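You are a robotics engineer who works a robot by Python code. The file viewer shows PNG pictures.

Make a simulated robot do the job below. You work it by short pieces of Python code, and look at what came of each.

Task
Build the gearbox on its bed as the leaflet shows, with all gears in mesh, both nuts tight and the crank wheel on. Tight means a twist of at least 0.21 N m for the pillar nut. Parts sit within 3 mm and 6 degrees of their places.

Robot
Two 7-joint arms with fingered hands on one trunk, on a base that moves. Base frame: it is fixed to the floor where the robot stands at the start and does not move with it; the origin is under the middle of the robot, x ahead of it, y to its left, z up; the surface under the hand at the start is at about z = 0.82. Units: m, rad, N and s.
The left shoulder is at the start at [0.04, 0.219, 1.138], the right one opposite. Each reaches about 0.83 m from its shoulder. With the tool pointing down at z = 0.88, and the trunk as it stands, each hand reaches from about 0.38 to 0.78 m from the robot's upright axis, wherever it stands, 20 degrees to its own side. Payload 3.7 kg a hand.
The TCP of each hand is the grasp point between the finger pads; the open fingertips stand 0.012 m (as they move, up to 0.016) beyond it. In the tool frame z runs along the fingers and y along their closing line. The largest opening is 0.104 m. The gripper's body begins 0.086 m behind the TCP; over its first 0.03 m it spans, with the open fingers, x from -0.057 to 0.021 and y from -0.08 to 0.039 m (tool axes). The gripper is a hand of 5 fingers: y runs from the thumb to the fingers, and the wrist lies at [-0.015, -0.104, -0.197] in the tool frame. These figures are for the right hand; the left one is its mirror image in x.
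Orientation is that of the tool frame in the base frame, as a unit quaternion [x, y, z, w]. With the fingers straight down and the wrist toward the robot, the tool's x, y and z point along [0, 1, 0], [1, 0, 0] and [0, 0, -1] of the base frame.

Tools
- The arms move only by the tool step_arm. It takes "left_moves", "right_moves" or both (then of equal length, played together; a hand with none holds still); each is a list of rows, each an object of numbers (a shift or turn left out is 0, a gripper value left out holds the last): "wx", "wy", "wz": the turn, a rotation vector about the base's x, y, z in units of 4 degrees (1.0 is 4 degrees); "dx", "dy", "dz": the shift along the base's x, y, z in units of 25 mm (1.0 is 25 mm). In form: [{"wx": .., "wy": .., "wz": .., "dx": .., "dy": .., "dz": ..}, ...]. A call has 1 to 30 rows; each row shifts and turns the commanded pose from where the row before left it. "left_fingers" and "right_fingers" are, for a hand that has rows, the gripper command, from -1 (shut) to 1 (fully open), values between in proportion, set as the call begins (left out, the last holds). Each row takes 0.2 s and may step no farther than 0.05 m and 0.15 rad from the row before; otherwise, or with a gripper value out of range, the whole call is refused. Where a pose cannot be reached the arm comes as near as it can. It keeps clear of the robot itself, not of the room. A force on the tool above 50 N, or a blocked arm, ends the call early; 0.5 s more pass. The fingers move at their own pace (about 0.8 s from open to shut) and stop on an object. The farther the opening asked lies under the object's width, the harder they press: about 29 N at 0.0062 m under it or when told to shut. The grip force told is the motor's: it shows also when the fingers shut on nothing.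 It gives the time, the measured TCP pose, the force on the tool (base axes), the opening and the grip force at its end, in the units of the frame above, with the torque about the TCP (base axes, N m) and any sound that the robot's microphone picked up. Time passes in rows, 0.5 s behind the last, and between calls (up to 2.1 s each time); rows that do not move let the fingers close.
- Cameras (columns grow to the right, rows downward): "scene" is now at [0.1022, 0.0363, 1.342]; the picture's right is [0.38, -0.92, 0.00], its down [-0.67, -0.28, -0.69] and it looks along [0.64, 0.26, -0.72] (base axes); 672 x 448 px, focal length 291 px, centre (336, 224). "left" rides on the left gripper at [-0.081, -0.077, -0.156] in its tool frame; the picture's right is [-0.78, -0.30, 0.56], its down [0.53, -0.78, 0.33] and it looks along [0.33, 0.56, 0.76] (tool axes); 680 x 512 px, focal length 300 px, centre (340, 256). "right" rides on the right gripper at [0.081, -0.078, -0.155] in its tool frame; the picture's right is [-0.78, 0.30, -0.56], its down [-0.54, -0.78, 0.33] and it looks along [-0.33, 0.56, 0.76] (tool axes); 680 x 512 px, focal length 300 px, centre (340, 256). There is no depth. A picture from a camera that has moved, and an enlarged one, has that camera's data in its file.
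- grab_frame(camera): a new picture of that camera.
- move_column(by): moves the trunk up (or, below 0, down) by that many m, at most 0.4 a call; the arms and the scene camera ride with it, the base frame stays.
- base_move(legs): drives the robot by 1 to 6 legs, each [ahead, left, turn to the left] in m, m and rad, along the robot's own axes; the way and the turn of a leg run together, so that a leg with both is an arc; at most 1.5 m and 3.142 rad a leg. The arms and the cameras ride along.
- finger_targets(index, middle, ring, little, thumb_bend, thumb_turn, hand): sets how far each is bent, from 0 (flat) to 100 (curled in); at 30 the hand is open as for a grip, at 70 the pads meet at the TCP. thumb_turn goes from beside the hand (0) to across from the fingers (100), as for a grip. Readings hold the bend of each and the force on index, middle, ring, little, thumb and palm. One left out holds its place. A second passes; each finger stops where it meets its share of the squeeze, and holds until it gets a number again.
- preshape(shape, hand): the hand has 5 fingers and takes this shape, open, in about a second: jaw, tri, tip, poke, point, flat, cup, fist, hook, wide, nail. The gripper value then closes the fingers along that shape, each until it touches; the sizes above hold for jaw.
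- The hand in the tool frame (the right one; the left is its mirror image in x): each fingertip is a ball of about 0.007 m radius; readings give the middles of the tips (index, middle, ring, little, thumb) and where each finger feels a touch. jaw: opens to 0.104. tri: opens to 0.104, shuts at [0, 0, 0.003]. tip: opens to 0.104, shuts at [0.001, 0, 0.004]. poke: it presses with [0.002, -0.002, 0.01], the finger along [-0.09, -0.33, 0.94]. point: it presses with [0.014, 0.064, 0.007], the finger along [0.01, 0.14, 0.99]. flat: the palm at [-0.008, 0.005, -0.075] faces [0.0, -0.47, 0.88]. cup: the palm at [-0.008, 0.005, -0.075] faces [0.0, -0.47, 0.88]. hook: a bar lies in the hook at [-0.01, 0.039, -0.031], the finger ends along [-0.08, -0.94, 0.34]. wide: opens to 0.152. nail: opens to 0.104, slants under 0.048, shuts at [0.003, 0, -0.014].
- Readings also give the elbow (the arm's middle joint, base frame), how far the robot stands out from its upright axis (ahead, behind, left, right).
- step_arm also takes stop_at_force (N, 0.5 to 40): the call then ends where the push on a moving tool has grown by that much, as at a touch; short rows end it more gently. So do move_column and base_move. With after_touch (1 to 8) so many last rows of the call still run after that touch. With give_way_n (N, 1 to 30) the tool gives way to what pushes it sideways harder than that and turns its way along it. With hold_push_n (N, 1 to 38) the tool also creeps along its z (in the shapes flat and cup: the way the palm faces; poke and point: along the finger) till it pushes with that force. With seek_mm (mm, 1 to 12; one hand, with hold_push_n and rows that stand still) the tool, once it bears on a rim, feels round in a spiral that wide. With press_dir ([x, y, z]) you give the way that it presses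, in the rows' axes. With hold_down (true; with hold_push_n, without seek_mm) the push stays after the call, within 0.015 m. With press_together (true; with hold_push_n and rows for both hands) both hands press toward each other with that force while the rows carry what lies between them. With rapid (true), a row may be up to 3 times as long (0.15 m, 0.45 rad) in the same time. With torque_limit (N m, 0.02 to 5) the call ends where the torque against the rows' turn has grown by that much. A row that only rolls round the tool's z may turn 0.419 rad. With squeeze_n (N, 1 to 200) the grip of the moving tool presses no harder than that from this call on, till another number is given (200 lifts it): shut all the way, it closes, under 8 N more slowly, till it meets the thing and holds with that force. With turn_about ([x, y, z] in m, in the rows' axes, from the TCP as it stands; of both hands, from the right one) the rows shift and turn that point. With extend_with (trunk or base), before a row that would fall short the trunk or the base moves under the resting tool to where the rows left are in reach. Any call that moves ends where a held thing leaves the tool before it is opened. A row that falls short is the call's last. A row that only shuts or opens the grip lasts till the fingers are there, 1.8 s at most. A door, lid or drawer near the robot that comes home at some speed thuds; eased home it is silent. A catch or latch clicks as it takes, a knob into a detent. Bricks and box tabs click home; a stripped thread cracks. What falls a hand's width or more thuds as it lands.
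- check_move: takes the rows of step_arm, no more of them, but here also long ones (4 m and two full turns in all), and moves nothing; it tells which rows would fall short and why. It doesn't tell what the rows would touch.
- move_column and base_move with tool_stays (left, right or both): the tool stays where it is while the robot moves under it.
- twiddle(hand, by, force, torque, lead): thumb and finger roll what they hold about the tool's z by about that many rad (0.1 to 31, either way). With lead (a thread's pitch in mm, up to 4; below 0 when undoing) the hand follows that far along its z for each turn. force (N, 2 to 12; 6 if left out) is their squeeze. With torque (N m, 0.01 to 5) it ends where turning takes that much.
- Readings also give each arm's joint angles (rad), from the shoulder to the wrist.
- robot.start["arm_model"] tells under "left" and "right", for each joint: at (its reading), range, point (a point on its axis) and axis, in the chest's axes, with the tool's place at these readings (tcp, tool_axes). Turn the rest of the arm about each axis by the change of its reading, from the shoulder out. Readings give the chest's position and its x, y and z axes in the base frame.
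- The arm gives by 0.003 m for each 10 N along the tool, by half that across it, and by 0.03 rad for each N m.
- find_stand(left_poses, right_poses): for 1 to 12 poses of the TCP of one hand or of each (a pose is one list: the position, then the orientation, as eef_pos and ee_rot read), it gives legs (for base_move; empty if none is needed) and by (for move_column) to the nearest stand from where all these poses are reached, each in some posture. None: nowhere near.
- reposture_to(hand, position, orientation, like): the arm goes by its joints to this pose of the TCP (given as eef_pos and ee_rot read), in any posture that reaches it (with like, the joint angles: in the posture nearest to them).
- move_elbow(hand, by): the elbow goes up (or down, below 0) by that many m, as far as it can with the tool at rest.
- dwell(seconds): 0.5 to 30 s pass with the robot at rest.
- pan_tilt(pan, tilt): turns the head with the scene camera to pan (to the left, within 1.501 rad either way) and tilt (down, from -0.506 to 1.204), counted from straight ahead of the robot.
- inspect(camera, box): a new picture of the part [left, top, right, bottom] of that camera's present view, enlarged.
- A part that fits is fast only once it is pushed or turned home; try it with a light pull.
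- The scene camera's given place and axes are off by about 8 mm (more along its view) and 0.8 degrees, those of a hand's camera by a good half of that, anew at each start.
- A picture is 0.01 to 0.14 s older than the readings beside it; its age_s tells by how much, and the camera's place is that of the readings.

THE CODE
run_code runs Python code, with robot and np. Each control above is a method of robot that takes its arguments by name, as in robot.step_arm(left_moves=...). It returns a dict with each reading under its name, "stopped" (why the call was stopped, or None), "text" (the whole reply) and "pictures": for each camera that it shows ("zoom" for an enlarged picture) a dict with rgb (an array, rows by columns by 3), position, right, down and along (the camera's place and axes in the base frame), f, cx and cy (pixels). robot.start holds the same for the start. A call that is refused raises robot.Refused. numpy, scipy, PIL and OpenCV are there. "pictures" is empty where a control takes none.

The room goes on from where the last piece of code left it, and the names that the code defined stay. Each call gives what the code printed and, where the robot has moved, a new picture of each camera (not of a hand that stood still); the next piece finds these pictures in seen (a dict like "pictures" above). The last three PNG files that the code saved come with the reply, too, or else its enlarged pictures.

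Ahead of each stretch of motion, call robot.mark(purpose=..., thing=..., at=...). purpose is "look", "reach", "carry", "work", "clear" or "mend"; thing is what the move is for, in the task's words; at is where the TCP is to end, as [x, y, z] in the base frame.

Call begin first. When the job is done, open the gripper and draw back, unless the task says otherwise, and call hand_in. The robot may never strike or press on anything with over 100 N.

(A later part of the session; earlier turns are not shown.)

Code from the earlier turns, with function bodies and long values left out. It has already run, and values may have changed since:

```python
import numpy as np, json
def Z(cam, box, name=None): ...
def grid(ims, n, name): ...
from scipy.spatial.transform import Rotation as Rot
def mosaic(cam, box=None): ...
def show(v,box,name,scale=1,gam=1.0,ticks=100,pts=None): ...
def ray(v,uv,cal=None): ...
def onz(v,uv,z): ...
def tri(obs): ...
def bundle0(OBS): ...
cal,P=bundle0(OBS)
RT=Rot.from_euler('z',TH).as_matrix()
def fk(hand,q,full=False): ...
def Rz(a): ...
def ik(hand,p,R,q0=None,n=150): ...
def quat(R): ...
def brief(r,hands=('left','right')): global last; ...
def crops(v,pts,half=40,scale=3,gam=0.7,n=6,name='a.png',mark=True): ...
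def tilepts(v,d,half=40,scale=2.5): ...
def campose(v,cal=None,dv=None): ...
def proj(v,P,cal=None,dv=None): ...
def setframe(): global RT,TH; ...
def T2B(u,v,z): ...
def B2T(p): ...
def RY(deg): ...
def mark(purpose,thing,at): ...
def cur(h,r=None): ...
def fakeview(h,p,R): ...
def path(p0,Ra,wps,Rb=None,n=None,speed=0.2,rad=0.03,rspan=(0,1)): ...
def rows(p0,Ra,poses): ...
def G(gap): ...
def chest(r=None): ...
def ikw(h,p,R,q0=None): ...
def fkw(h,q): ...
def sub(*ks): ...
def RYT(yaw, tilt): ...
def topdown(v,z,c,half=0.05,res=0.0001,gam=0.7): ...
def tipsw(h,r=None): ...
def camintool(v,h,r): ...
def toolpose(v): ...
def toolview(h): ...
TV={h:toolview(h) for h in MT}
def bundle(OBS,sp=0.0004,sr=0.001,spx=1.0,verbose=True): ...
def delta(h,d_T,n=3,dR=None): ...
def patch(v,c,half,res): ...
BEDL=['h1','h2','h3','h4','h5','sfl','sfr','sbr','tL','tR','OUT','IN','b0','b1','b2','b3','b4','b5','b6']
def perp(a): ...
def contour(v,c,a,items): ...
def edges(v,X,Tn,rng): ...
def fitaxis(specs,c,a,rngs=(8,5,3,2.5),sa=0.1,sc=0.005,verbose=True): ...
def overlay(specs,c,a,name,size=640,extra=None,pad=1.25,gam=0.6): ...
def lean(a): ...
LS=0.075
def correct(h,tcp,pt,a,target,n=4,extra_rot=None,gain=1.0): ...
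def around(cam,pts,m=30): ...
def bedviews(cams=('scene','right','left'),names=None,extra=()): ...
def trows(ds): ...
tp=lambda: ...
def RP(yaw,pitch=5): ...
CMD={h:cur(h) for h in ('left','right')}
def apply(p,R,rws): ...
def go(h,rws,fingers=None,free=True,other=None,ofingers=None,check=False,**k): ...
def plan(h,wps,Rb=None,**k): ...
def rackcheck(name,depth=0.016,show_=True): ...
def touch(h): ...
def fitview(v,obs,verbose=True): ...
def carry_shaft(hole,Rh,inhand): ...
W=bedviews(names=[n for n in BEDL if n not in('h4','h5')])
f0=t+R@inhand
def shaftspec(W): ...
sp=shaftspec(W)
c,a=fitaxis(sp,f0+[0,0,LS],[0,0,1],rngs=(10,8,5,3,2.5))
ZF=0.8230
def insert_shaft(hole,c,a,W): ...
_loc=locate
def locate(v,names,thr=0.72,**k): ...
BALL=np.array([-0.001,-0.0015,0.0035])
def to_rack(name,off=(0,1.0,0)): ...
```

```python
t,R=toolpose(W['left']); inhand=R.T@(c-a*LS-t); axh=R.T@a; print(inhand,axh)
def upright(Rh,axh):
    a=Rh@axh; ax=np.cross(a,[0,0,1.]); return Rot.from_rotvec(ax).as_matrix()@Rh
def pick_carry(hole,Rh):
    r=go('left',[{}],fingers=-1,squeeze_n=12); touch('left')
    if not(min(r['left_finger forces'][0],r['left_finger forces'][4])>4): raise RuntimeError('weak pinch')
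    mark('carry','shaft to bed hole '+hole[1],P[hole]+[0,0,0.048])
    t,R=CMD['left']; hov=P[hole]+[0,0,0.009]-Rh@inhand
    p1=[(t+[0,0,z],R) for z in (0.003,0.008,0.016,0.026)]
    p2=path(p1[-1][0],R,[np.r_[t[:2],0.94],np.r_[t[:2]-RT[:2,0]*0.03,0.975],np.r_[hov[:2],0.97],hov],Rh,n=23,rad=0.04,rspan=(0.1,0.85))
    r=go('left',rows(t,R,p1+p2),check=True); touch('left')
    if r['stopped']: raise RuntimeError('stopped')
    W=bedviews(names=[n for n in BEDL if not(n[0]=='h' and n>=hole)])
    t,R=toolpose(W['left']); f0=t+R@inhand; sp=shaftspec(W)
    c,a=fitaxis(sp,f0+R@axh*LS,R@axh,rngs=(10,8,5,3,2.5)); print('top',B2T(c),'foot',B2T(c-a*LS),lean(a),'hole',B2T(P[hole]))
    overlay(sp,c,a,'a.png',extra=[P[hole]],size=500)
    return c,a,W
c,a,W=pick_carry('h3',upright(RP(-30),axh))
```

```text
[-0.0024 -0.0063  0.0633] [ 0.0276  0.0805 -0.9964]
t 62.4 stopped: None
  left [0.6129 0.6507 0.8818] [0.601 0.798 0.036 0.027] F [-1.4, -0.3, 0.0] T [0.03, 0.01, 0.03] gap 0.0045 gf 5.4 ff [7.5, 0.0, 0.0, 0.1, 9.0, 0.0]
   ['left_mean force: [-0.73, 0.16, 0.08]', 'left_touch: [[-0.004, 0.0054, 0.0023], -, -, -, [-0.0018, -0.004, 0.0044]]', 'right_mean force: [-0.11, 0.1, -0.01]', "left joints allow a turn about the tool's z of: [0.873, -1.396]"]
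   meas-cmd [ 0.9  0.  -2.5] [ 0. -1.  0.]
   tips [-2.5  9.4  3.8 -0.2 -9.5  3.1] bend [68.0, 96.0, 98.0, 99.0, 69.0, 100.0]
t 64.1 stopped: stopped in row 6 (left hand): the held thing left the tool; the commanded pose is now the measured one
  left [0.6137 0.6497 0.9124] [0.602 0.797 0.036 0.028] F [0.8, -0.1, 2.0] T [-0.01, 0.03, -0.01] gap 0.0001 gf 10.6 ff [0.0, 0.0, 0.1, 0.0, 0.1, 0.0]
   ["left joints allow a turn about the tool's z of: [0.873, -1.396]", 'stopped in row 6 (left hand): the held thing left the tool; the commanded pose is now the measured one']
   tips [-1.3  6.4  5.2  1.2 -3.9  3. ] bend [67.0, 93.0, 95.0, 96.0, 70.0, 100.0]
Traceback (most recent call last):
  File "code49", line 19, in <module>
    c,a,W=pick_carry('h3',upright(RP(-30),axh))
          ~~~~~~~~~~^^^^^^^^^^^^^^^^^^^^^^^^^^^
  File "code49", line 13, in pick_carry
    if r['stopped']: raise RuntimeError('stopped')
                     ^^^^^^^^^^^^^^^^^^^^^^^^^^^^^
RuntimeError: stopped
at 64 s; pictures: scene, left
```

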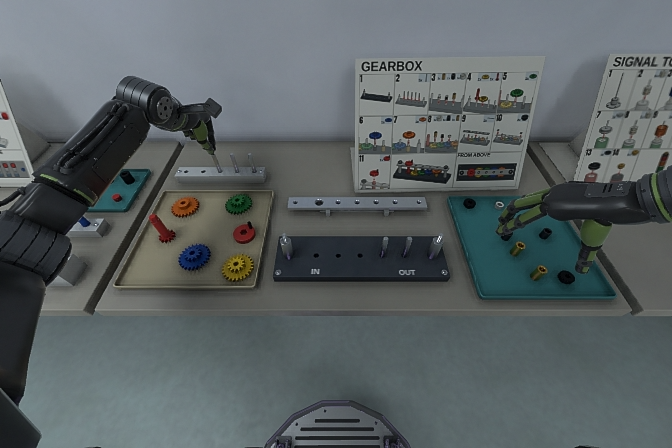

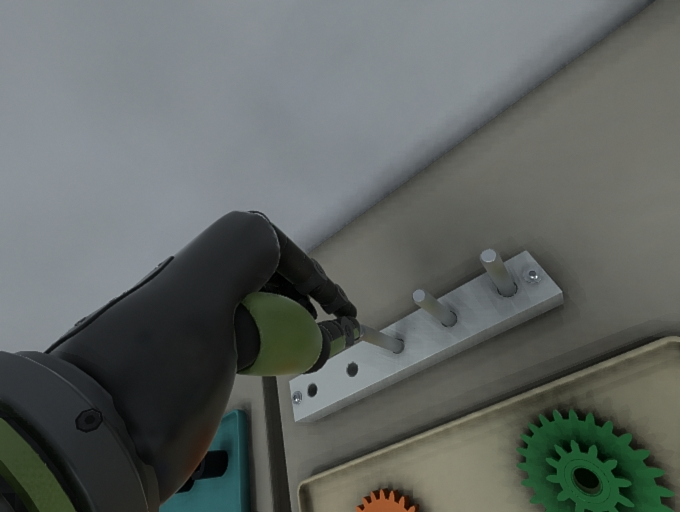

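```python
BALL=np.array([0.0003,0.0003,0.0035])
Rg=RP(0); tg=P['rs3']+RT@np.array([0,1.0,0])/1000+[0,0,-0.016]-Rg@BALL
mark('mend','third shaft',tg)
lr=[{},{}]+plan('left',[tg],Rg,n=4)
r=go('left',lr,fingers=G(0.024),free=False); touch('left')
d=rackcheck('rs3')@RT*1000; print('correction',d)
```

```text
t 66.2 stopped: None
  left [0.6101 0.6464 0.8834] [0.601 0.798 0.037 0.028] F [0.2, -0.1, 0.8] T [-0.02, 0.0, 0.01] gap 0.0234 gf 0.0 ff [0.0, 0.0, 0.0, 0.0, 0.0, 0.0]
   ["left joints allow a turn about the tool's z of: [0.873, -1.396]"]
   meas-cmd [-1.1 -2.  -1.5] [-0. -6.  0.]
   tips [  0.   19.6   4.1   0.1 -20.    3.1] bend [61.0, 93.0, 95.0, 96.0, 61.0, 100.0]
left dv [-0.2 -0.1  1.8 -1.4 -1.4  3.5] {'rs5': 0.8, 'rscrew': 1.8, 'green': 0.8}
shaft-P [0.3 1.4 0. ] rel [1.5 2.  3.6]
correction [1.7329 1.235  0.0628]
at 66 s; pictures: scene, left, a.png
```

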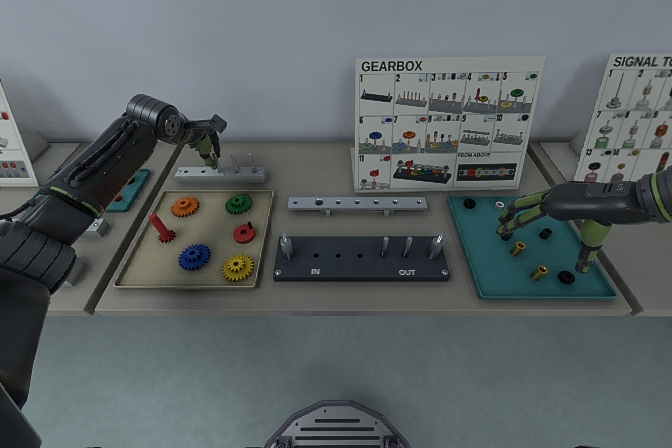

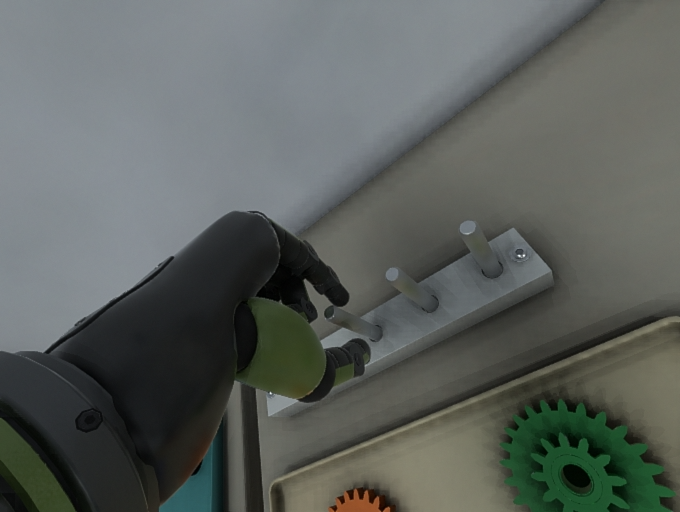

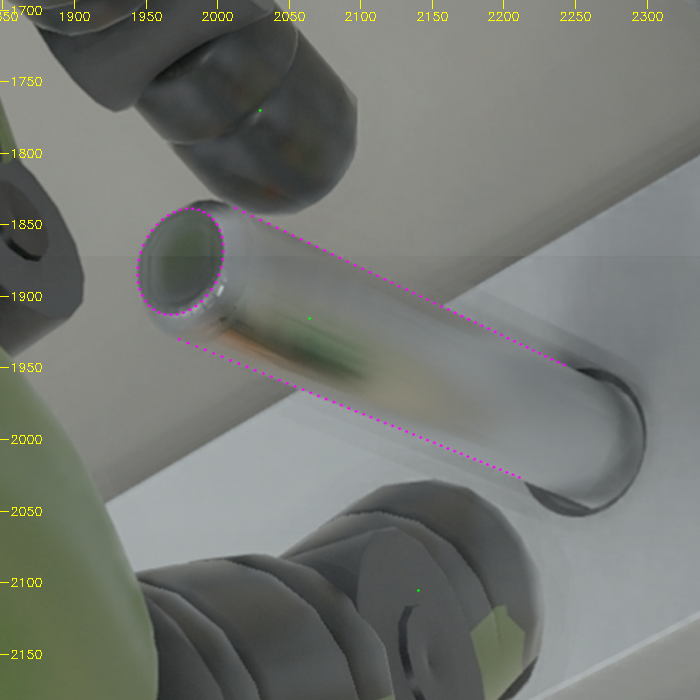

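```python
r=go('left',trows([[d[0],d[1],0]]),free=False)
d=rackcheck('rs3',show_=False)@RT*1000; print('correction',d)
def handpic(h,box=(1800,1600,2450,2200)):
    v=mosaic(h,[box[0]//6-2,box[1]//6-2,box[2]//6+2,box[3]//6+2])
    return show(v,box,None,gam=0.6,pts=list(proj(TV[h],np.array(last[h+'_fingertips'])[[0,4]])))
if abs(d[1])<0.7 and abs(d[0])<1.5:
    i0=handpic('left')
    r=go('left',[{}],fingers=-1,squeeze_n=7); touch('left')
    grid([i0,handpic('left')],2,'a.png')
```

```text
t 66.8 stopped: None
  left [0.6114 0.6489 0.8844] [0.601 0.798 0.037 0.028] F [0.4, -0.1, -0.7] T [0.01, 0.0, -0.03] gap 0.0234 gf 0.1 ff [0.0, 0.0, 0.0, 0.1, 0.0, 0.0]
   ["left joints allow a turn about the tool's z of: [0.873, -1.396]"]
   meas-cmd [-0.9 -1.2 -0.5] [-0. -6.  0.]
left dv [-0.3 -0.1  3.5 -1.3 -1.1  1.4] {'rs5': 0.9, 'rscrew': 2.2, 'green': 1.0}
shaft-P [0.4 1.6 0. ] rel [0.3 0.6 4.6]
correction [ 0.3958 -0.0272 -1.0557]
t 68.3 stopped: None
  left [0.6113 0.6486 0.8842] [0.601 0.798 0.037 0.028] F [-0.4, -1.3, 0.3] T [-0.03, 0.01, -0.04] gap 0.0045 gf 4.9 ff [5.0, 0.1, 0.0, 0.0, 4.7, 0.0]
   ['left_mean force: [0.0, 0.2, 0.57]', 'left_touch: [[-0.002, 0.0047, 0.004], -, -, -, [-0.0012, -0.0042, 0.0038]]', 'right_mean force: [-0.16, -0.02, 0.23]', "left joints allow a turn about the tool's z of: [0.873, -1.396]"]
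   meas-cmd [-1.  -1.5 -0.7] [-0. -6.  0.]
   tips [-0.8 10.   3.8  0.1 -9.7  2.6] bend [67.0, 96.0, 98.0, 99.0, 68.0, 100.0]
at 68 s; pictures: scene, left, a.png
```

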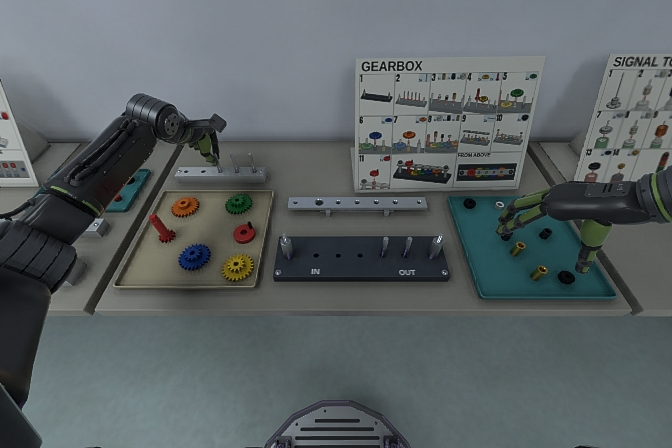

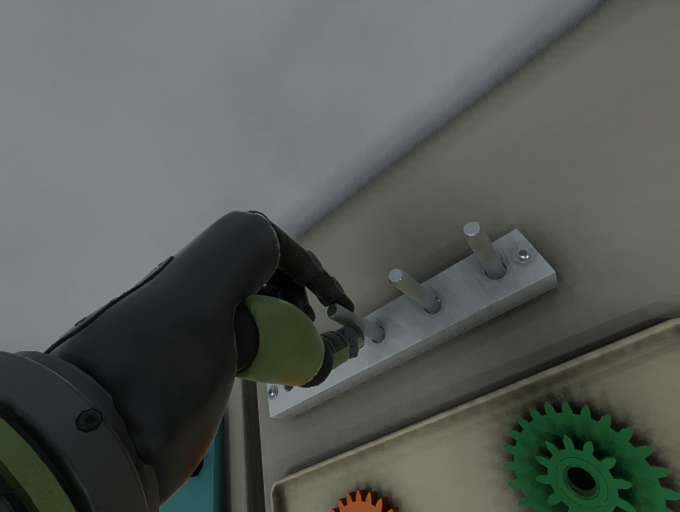

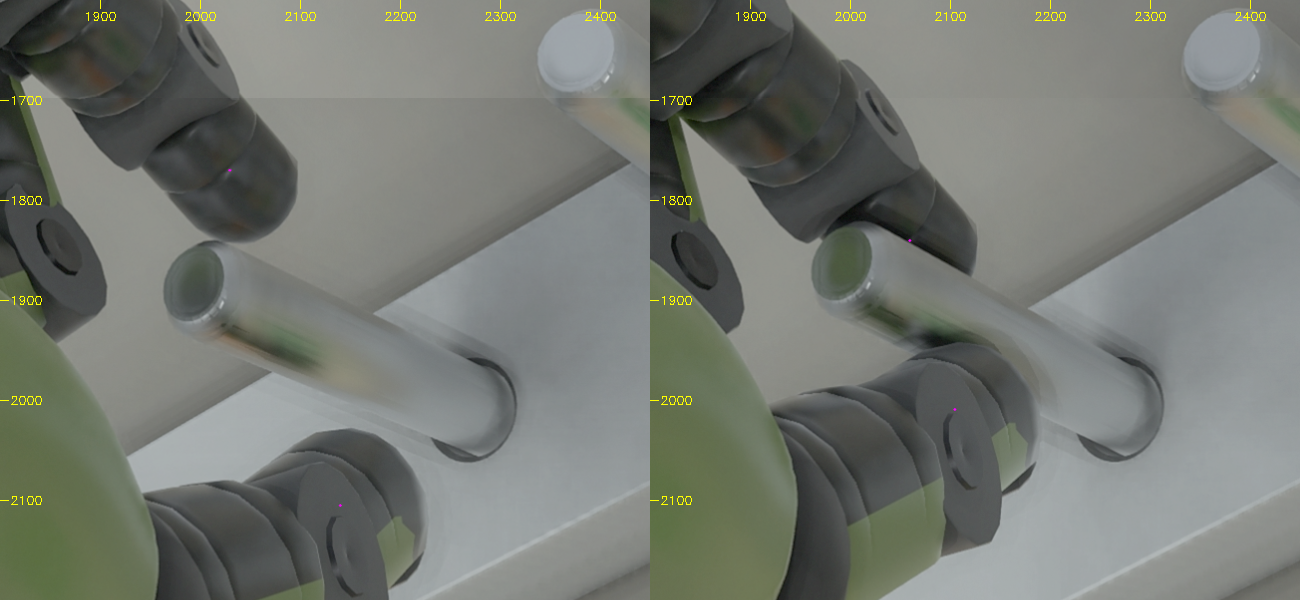

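```python
i0=handpic('left')
mark('carry','third shaft to bed hole 3',P['h3']+[0,0,0.048])
r=go('left',trows([(0,0,3),(0,0,5),(0,0,5),(0,0,3),(0,0,0),(0,0,0)]),free=False); touch('left')
grid([i0,handpic('left')],2,'a.png')
```

```text
t 69.7 stopped: None
  left [0.6114 0.6497 0.9002] [0.601 0.798 0.036 0.027] F [-0.2, -0.3, -0.5] T [-0.02, 0.01, 0.03] gap 0.004 gf 7.0 ff [6.8, 0.0, 0.1, 0.0, 7.0, 0.0]
   ['left_mean force: [-0.25, -0.3, 0.24]', 'left_touch: [[-0.002, 0.0052, 0.0034], -, -, -, [-0.0021, -0.0046, 0.0037]]', 'right_mean force: [-0.05, -0.37, 0.06]', "left joints allow a turn about the tool's z of: [0.873, -1.396]"]
   meas-cmd [-0.6 -0.4 -0.7] [ 0. -3.  0.]
   tips [-0.8 10.   3.8  0.1 -9.7  2.6] bend [67.0, 100.0, 100.0, 100.0, 69.0, 100.0]
at 70 s; pictures: scene, left, a.png
```

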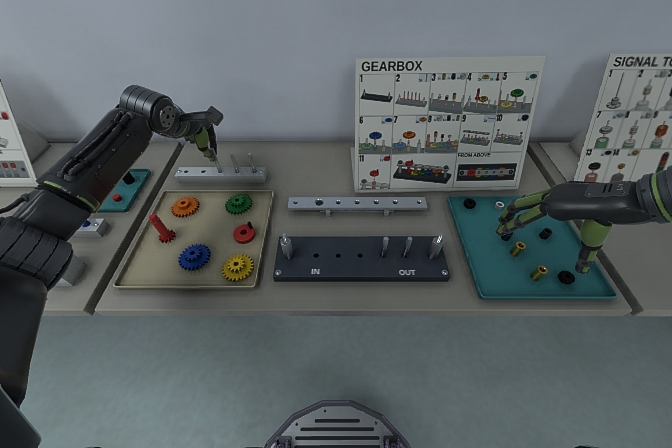

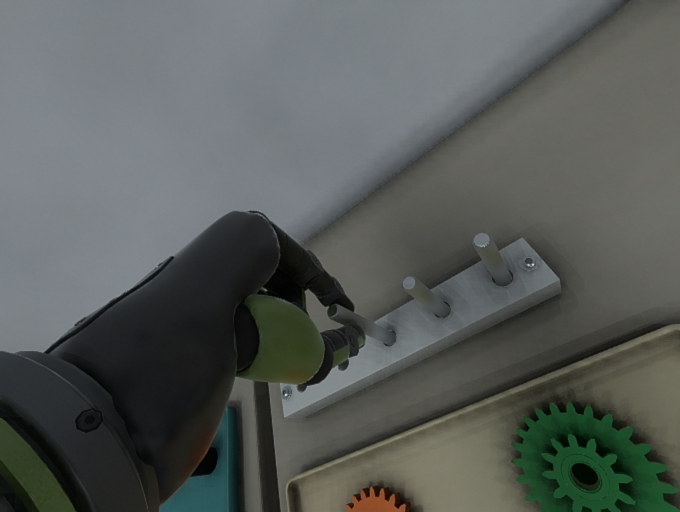

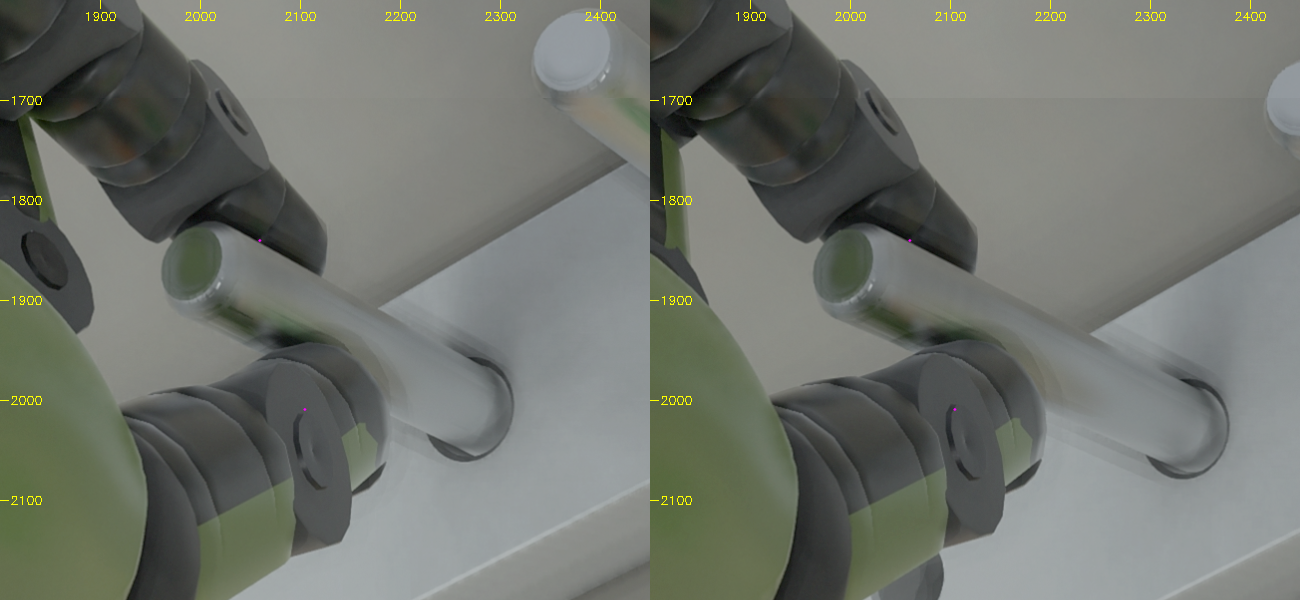

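```python
def carry2(hole,Rh):
    t,R=CMD['left']; hov=P[hole]+[0,0,0.009]-Rh@inhand
    lr=plan('left',[np.r_[t[:2],0.94],np.r_[t[:2]-RT[:2,0]*0.03,0.975],np.r_[hov[:2],0.97],hov],Rh,n=24,rad=0.04,rspan=(0.1,0.85))
    r=go('left',lr,check=True); touch('left')
    if r['stopped']: raise RuntimeError('stopped')
    W=bedviews(names=[n for n in BEDL if not(n[0]=='h' and n>=hole)])
    t,R=toolpose(W['left']); f0=t+R@inhand; sp=shaftspec(W)
    c,a=fitaxis(sp,f0+R@axh*LS,R@axh,rngs=(12,10,8,5,3,2.5)); print('top',B2T(c),'foot',B2T(c-a*LS),lean(a),'hole',B2T(P[hole]))
    print('inhand',R.T@(c-a*LS-t),R.T@a)
    overlay(sp,c,a,'a.png',extra=[P[hole]],size=500)
    return c,a,W
inhand=np.array([-0.0024,-0.0050,0.0643]); axh=np.array([0.02,0.10,-0.995])
c,a,W=carry2('h3',upright(RP(-30),axh))
```

```text
t 74.8 stopped: None
  left [0.4615 0.2367 0.9109] [0.785 0.617 0.039 0.033] F [0.5, -0.7, -0.8] T [-0.02, 0.01, 0.01] gap 0.004 gf 7.1 ff [6.7, 0.0, 0.0, 0.0, 6.8, 0.0]
   ['left_touch: [[-0.0019, 0.0052, 0.0043], -, -, -, [-0.0016, -0.004, 0.0045]]', "left joints allow a turn about the tool's z of: [3.84, -0.698]"]
   meas-cmd [ 2.7 -0.9 -0.2] [ 0. -0.  6.]
   tips [-1.2  9.2  4.  -0.9 -9.9  3.6] bend [68.0, 100.0, 100.0, 100.0, 69.0, 100.0]
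scene dv [ 0.1  0.1  0.2 -0.   0.1 -0. ] {'sfl': 0.1, 'sfr': 0.2, 'tR': 0.3, 'OUT': 0.0, 'IN': 0.0, 'b5': 0.0, 'b6': 0.1}
right dv [ 0.4  0.6  0.3 -0.6  0.   0.7] {'h1': 0.0, 'h2': 0.1, 'sfl': 0.1, 'sfr': 0.2, 'sbr': 0.2, 'tR': 0.5, 'OUT': 0.2, 'IN': 0.1}
left dv [ 0.5 -1.4 -0.1 -0.4  0.   0.4] {'tR': 0.3, 'OUT': 0.6, 'IN': 0.1, 'b4': 1.0, 'b5': 0.5, 'b6': 0.4}
fit median |res| 0.31 inliers 0.87
top [  1.06  -1.31 923.39] foot [  2.65  -0.36 848.42] [-1.22 -0.73] hole [  0.    0.  837.6]
inhand [-0.0018 -0.0042  0.0617] [ 0.0003  0.0872 -0.9962]
at 75 s; pictures: scene, left, a.png
```

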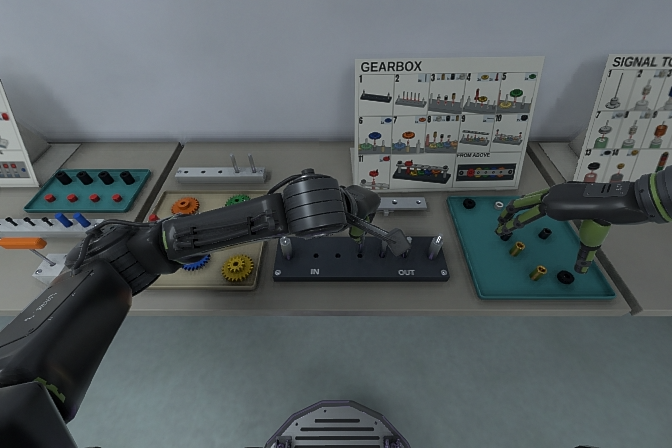

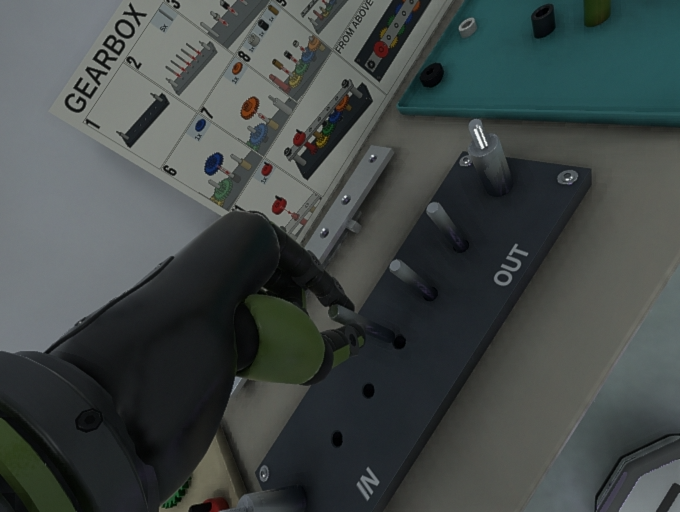

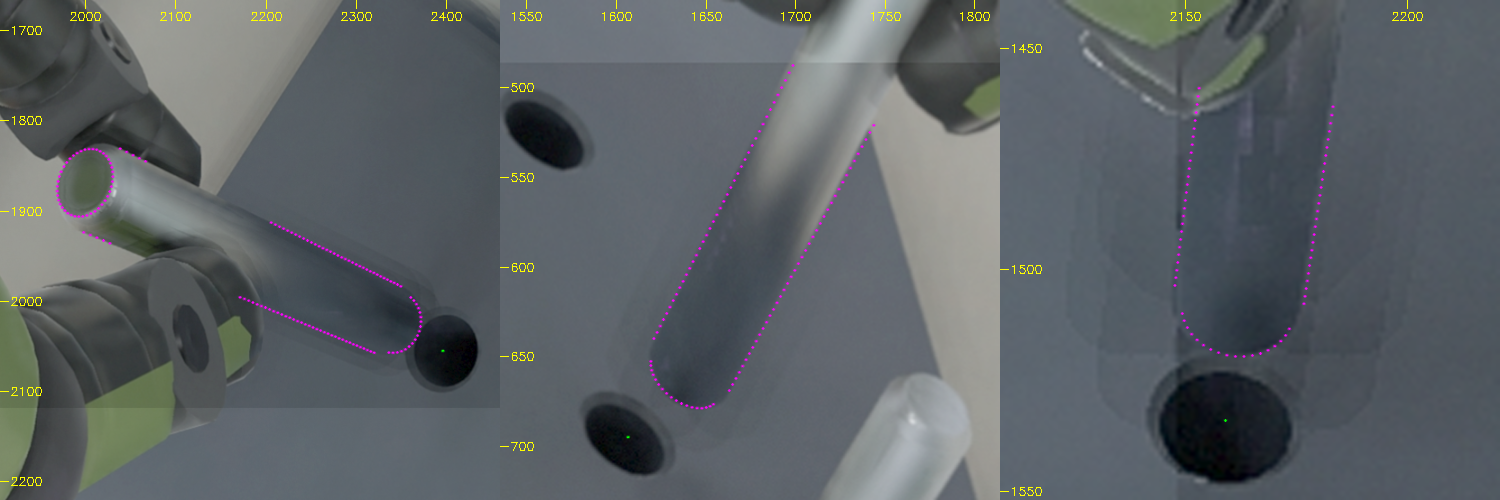

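```python
insert_shaft('h3',c,a,W)
```

```text
t 77.2 stopped: None
  left [0.4593 0.236  0.8836] [0.788 0.614 0.028 0.035] F [0.1, 0.3, 0.6] T [0.02, -0.02, -0.02] gap 0.004 gf 7.0 ff [6.9, 0.0, 0.0, 0.1, 6.8, 0.0]
   ['left_touch: [[-0.0022, 0.0054, 0.0034], -, -, -, [-0.0027, -0.0044, 0.004]]', "left joints allow a turn about the tool's z of: [3.84, -1.92]"]
   meas-cmd [ 0.7 -1.8 -0.8] [ 1. -3. -5.]
   tips [-1.2  9.2  4.  -0.9 -9.9  3.6] bend [68.0, 100.0, 100.0, 100.0, 69.0, 100.0]
scene dv [ 0.1 -0.   0.2  0.   0.1  0. ] {'sfl': 0.1, 'sfr': 0.1, 'tR': 0.3, 'OUT': 0.0, 'IN': 0.0, 'b4': 0.3, 'b5': 0.0, 'b6': 0.1}
right dv [ 1.4  0.9 -0.2  0.   0.  -0.4] {'h1': 0.1, 'h2': 0.2, 'sfl': 0.2, 'sfr': 0.1, 'sbr': 0.5, 'tR': 0.3, 'OUT': 0.3, 'IN': 0.1}
left dv [ 0.1 -1.3 -1.2 -1.  -0.3  0. ] {'sbr': 1.8, 'tR': 1.4, 'OUT': 0.8, 'IN': 0.4, 'b4': 1.4, 'b5': 0.5, 'b6': 0.5}
fit median |res| 0.25 inliers 0.85
top [ -1.22  -0.03 897.84] foot [ -0.57  -0.38 822.84] [-0.5   0.27]
at 77 s; pictures: scene, left, a.png
```

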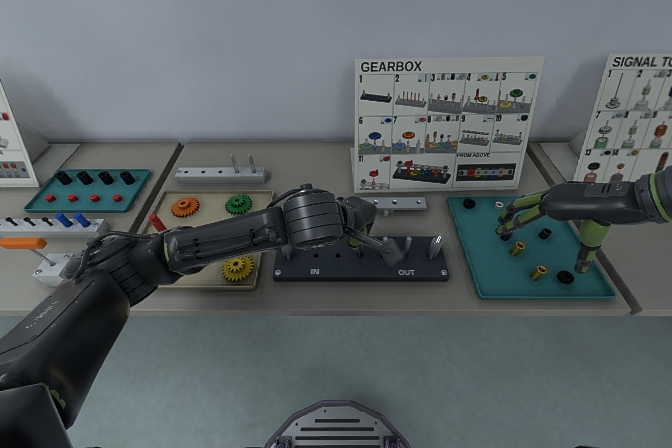

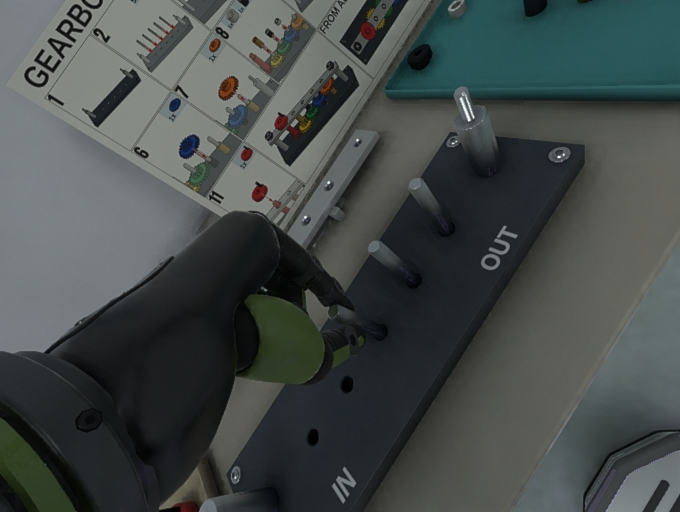

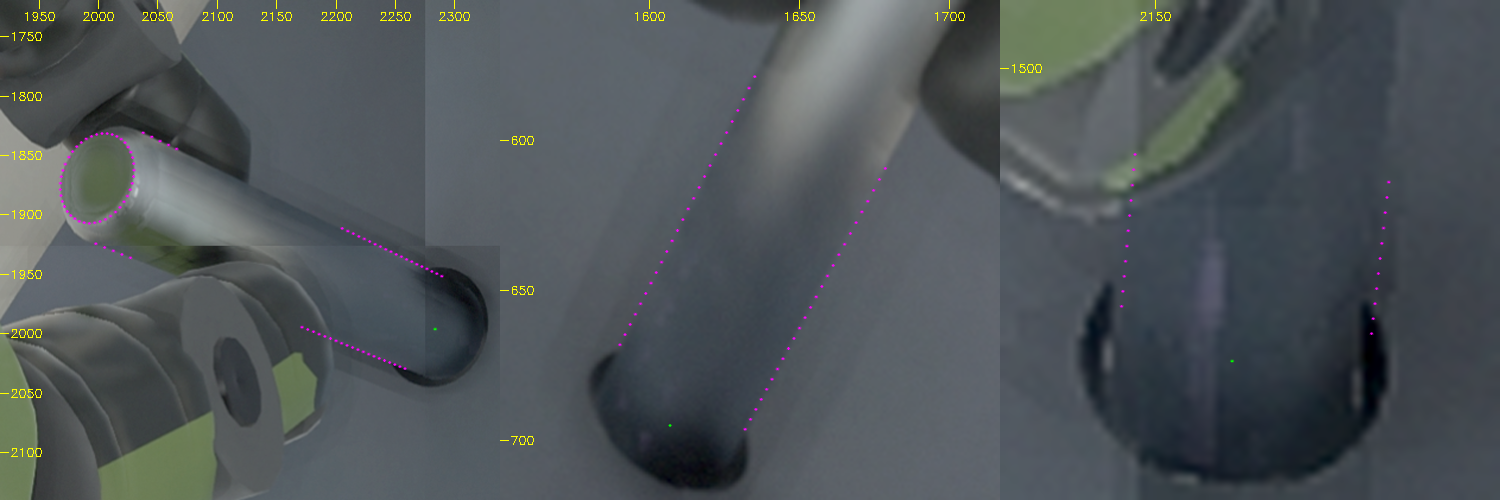

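```python
BALL=np.array([0.0008,0.0,0.0035])
d=to_rack('rs4',off=(0.5,1.5,0))
```

```text
t 82.8 stopped: None
  left [0.6222 0.6057 0.8823] [0.603 0.796 0.038 0.028] F [0.4, 0.4, 0.5] T [-0.01, 0.0, -0.01] gap 0.0237 gf 0.1 ff [0.0, 0.1, 0.1, 0.1, 0.0, 0.1]
   ["left joints allow a turn about the tool's z of: [1.047, -1.396]"]
   meas-cmd [-1.6  0.5 -2.7] [ 1. -7. -5.]
   tips [ -0.4  19.8   3.9  -0.1 -20.2   2.7] bend [60.0, 93.0, 95.0, 96.0, 61.0, 100.0]
left dv [-1.  -0.5  0.1 -0.5 -1.  -0.5] {'rs5': 2.3, 'rscrew': 1.6}
shaft-P [0.1 0.6 0. ] rel [-1.1  1.1  0.9]
correction [ 0.8277 -1.8844  2.6965]
at 83 s; pictures: scene, left, a.png
```

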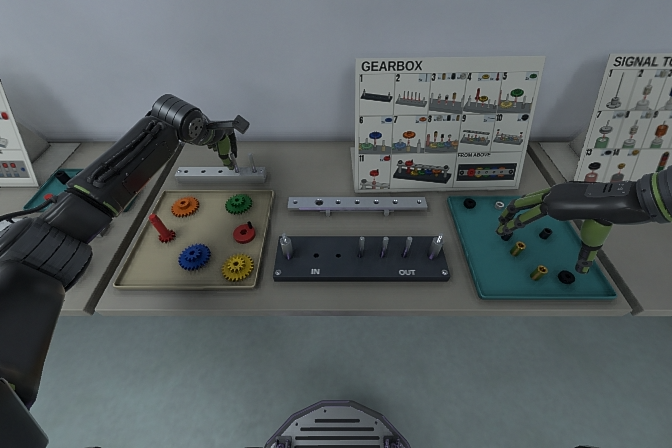

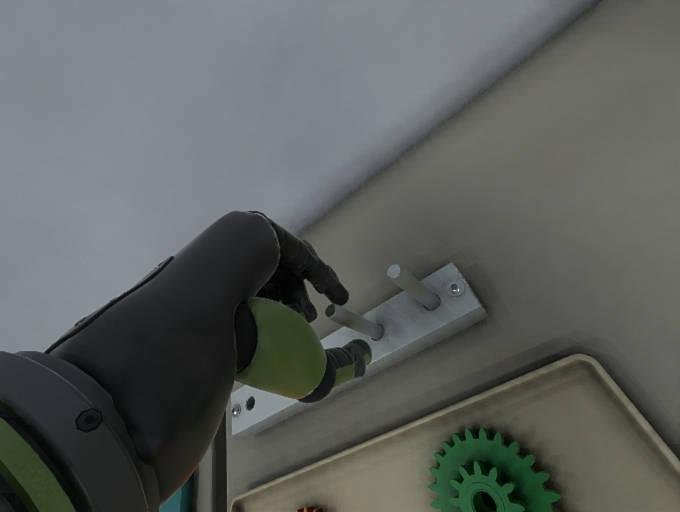

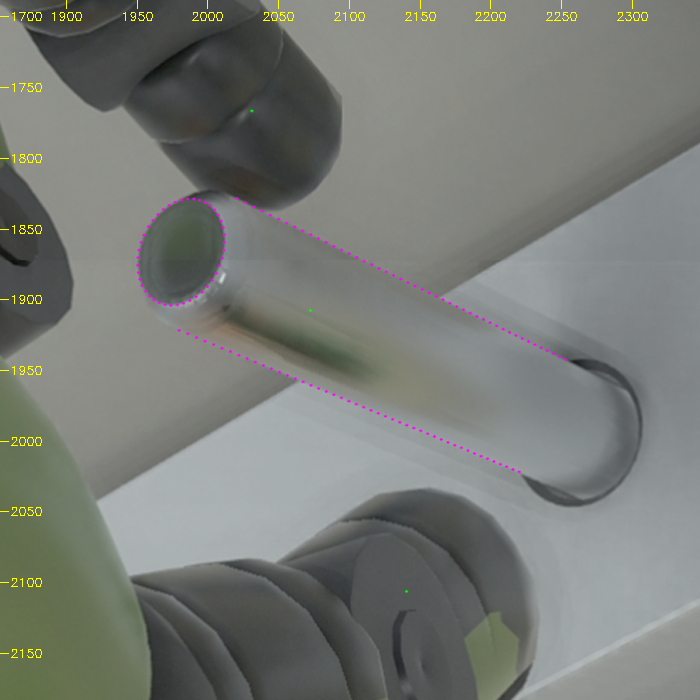

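```python
r=go('left',trows([[0.9,-1.5,2.0]]),free=False)
d=rackcheck('rs4',show_=False)@RT*1000; print('correction',d)
if abs(d[1])<0.9 and abs(d[0])<1.5:
    i0=handpic('left')
    r=go('left',[{}],fingers=-1,squeeze_n=7); touch('left')
    grid([i0,handpic('left')],2,'a.png')
```

```text
t 83.3 stopped: None
  left [0.624  0.6045 0.8855] [0.604 0.796 0.038 0.028] F [0.8, 0.4, 0.0] T [0.02, 0.0, -0.01] gap 0.0237 gf 0.0 ff [0.1, 0.1, 0.0, 0.0, 0.0, 0.0]
   ["left joints allow a turn about the tool's z of: [0.873, -1.396]"]
   meas-cmd [-0.4  0.1 -0.4] [ 1. -4. -5.]
left dv [-2.  -0.7  0.  -0.5 -1.2  1. ] {'rs5': 4.6, 'rscrew': 3.4}
shaft-P [0.2 1.4 0. ] rel [1.5 0.2 4.8]
correction [ 0.2907  0.6713 -1.3116]
t 84.8 stopped: None
  left [0.6239 0.6046 0.8851] [0.604 0.796 0.036 0.027] F [0.2, 0.1, 0.1] T [-0.03, 0.01, 0.02] gap 0.0051 gf 6.5 ff [6.7, 0.0, 0.1, 0.1, 6.7, 0.0]
   ['left_mean force: [-0.09, 0.14, -0.11]', 'left_touch: [[-0.0013, 0.0048, 0.0041], -, -, -, [0.0, -0.0043, 0.0033]]', 'right_mean force: [-0.05, -0.02, 0.13]', "left joints allow a turn about the tool's z of: [0.873, -1.396]"]
   meas-cmd [-0.5  0.3 -0.8] [ 0.  0. -5.]
   tips [ -1.5  10.7   4.1   0.  -10.4   3. ] bend [67.0, 96.0, 98.0, 99.0, 68.0, 100.0]
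at 85 s; pictures: scene, left, a.png
```

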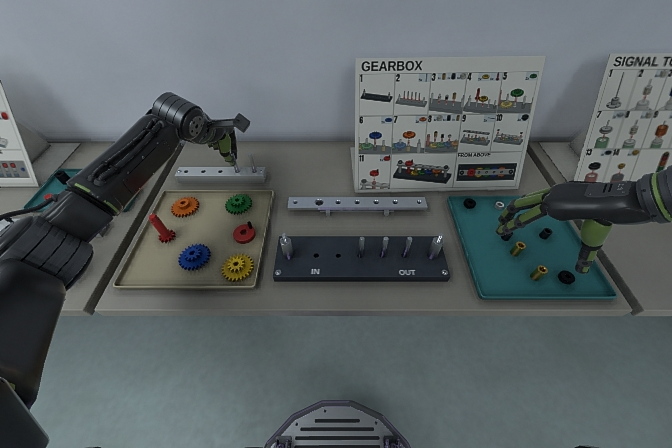

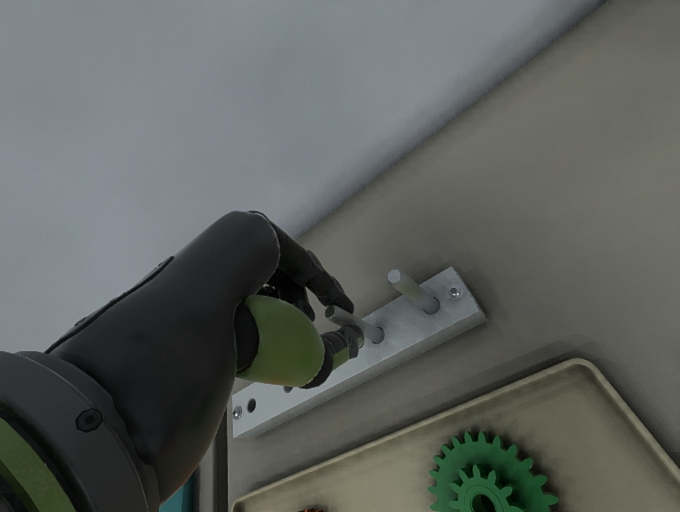

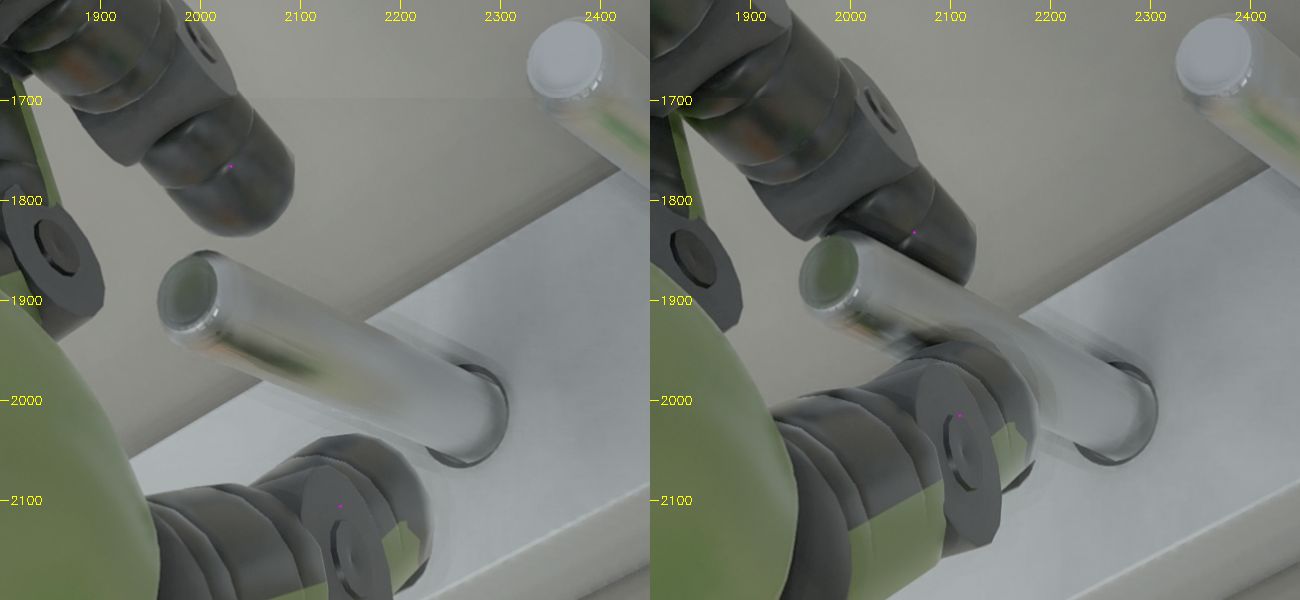

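```python
def carry3(hole,Rh):
    mark('carry','shaft to bed hole '+hole[1],P[hole]+[0,0,0.048])
    t,R=CMD['left']; hov=P[hole]+[0,0,0.009]-Rh@inhand
    p1=[(t+[0,0,z],R) for z in (0.003,0.008,0.016,0.026)]
    p2=path(p1[-1][0],R,[np.r_[t[:2],0.94],np.r_[t[:2]-RT[:2,0]*0.03,0.98],np.r_[hov[:2],0.98],hov],Rh,n=21,rad=0.04,rspan=(0.1,0.85))
    r=go('left',rows(t,R,p1+p2),check=True); touch('left')
    if r['stopped']: raise RuntimeError('stopped')
    W=bedviews(names=[n for n in BEDL if not(n[0]=='h' and n>=hole)])
    t,R=toolpose(W['left']); f0=t+R@inhand; sp=shaftspec(W)
    c,a=fitaxis(sp,f0+R@axh*LS,R@axh,rngs=(12,10,8,5,3,2.5)); print('top',B2T(c),'foot',B2T(c-a*LS),lean(a),'hole',B2T(P[hole]))
    print('inhand',R.T@(c-a*LS-t),R.T@a)
    overlay(sp,c,a,'a.png',extra=[P[hole]],size=500)
    return c,a,W
inhand=np.array([-0.001,-0.0045,0.0630]); axh=np.array([0.005,0.09,-0.996])
c,a,W=carry3('h2',upright(RP(-30),axh))
```

```text
t 90.2 stopped: None
  left [0.4457 0.279  0.9101] [0.788 0.614 0.029 0.035] F [0.2, -0.2, -0.2] T [0.03, 0.0, 0.0] gap 0.0039 gf 7.2 ff [7.1, 0.0, 0.0, 0.1, 7.1, 0.0]
   ['left_touch: [[-0.0005, 0.0053, 0.0043], -, -, -, [-0.0004, -0.0052, 0.0036]]', "left joints allow a turn about the tool's z of: [3.84, -0.698]"]
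   meas-cmd [-0.8 -0.9  0.4] [-2.  0. -3.]
   tips [ -1.    8.5   4.    0.  -10.4   3. ] bend [67.0, 100.0, 100.0, 100.0, 69.0, 100.0]
scene dv [0.1 0.  0.2 0.  0.  0. ] {'sfl': 0.1, 'sfr': 0.1, 'tR': 0.3, 'OUT': 0.0, 'IN': 0.1, 'b3': 0.4, 'b4': 0.1, 'b5': 0.1, 'b6': 0.2}
right dv [ 1.7  0.7 -0.1  0.1 -0.1 -0.6] {'h1': 0.1, 'sfl': 0.2, 'sfr': 0.0, 'sbr': 0.4, 'tR': 0.2, 'OUT': 0.2, 'IN': 0.4, 'b0': 0.4}
left dv [ 0.3 -0.  -1.1 -0.2 -0.9 -0.3] {'sbr': 1.4, 'tL': 1.3, 'tR': 1.8, 'OUT': 1.5, 'IN': 0.6, 'b3': 0.9, 'b4': 0.9, 'b5': 0.7, 'b6': 0.9}
fit median |res| 0.27 inliers 0.95
top [  0.19  46.24 922.35] foot [ -0.62  46.04 847.35] [0.62 0.16] hole [  0.03  45.56 837.59]
inhand [-0.0002 -0.0051  0.0624] [ 0.0131  0.0996 -0.9949]
at 90 s; pictures: scene, left, a.png
```

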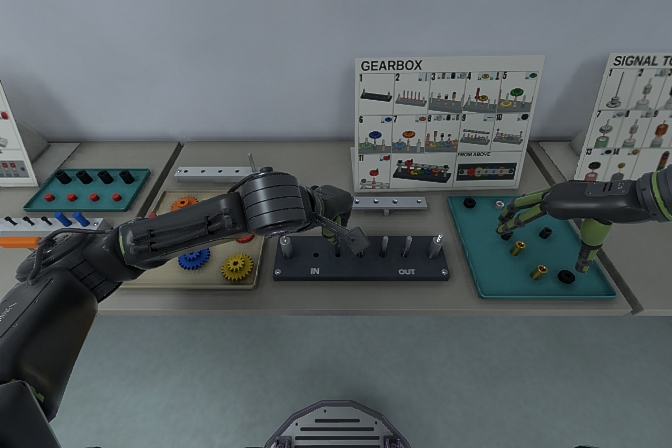

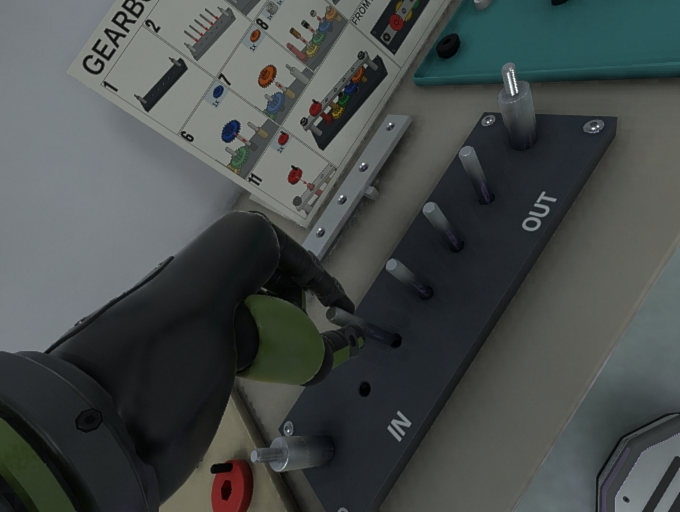

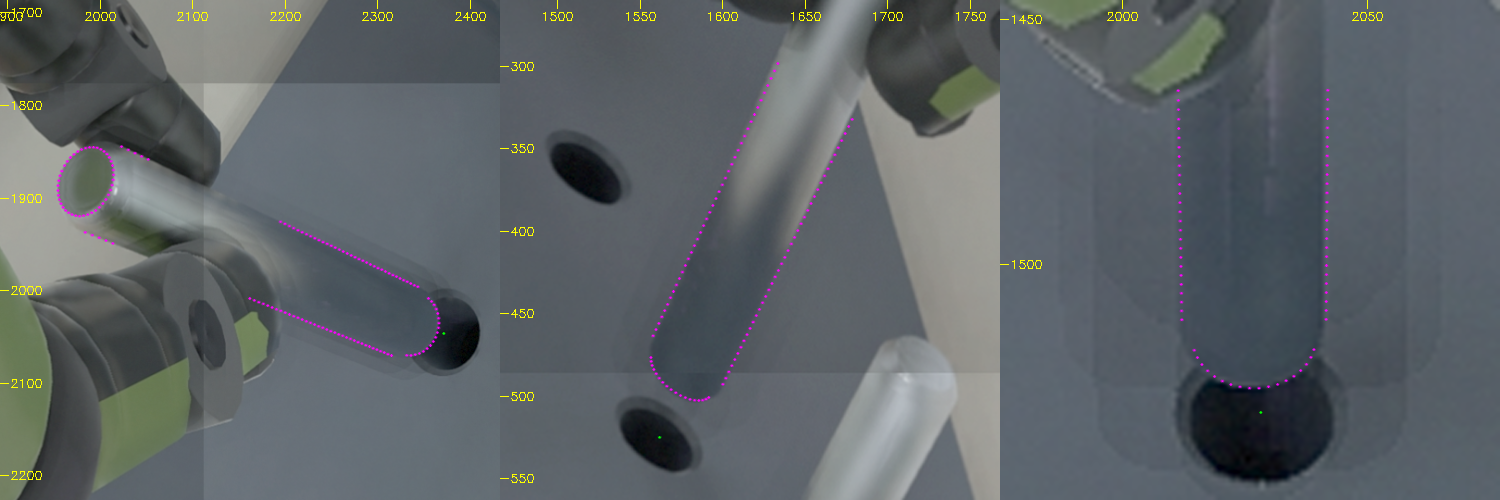

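```python
insert_shaft('h2',c,a,W)
```

```text
t 92.8 stopped: None
  left [0.4462 0.279  0.8848] [0.788 0.614 0.035 0.037] F [-0.2, 0.4, -0.1] T [-0.03, -0.01, 0.02] gap 0.0032 gf 7.1 ff [7.5, 0.0, 0.0, 0.1, 7.4, 0.1]
   ['left_touch: [[-0.0008, 0.0045, 0.0043], -, -, -, [-0.0011, -0.0042, 0.004]]', "left joints allow a turn about the tool's z of: [3.84, -1.92]"]
   meas-cmd [ 0.  -0.1  0.5] [-3. -2. -1.]
   tips [ -0.9  10.    4.1  -1.4 -10.6   2.9] bend [67.0, 100.0, 100.0, 100.0, 69.0, 100.0]
scene dv [ 0.   0.   0.2 -0.   0.   0. ] {'sfl': 0.1, 'sfr': 0.1, 'tR': 0.3, 'OUT': 0.0, 'IN': 0.0, 'b3': 0.1, 'b4': 0.1, 'b5': 0.0, 'b6': 0.1}
right dv [ 1.9  0.7 -0.1  0.1 -0.  -0.6] {'h1': 0.0, 'sfl': 0.2, 'sfr': 0.1, 'sbr': 0.4, 'tR': 0.2, 'OUT': 0.2, 'IN': 0.5, 'b0': 0.3}
left dv [ 1.4 -1.9 -2.2 -0.1 -1.5  0.9] {'sbr': 1.5, 'tL': 1.5, 'tR': 0.9, 'OUT': 0.9, 'IN': 1.9, 'b3': 0.5, 'b4': 0.6, 'b5': 1.0, 'b6': 0.9}
fit median |res| 0.25 inliers 0.89
top [  0.18  45.64 897.36] foot [ -0.39  45.31 822.36] [0.44 0.25]
at 93 s; pictures: scene, left, a.png
```

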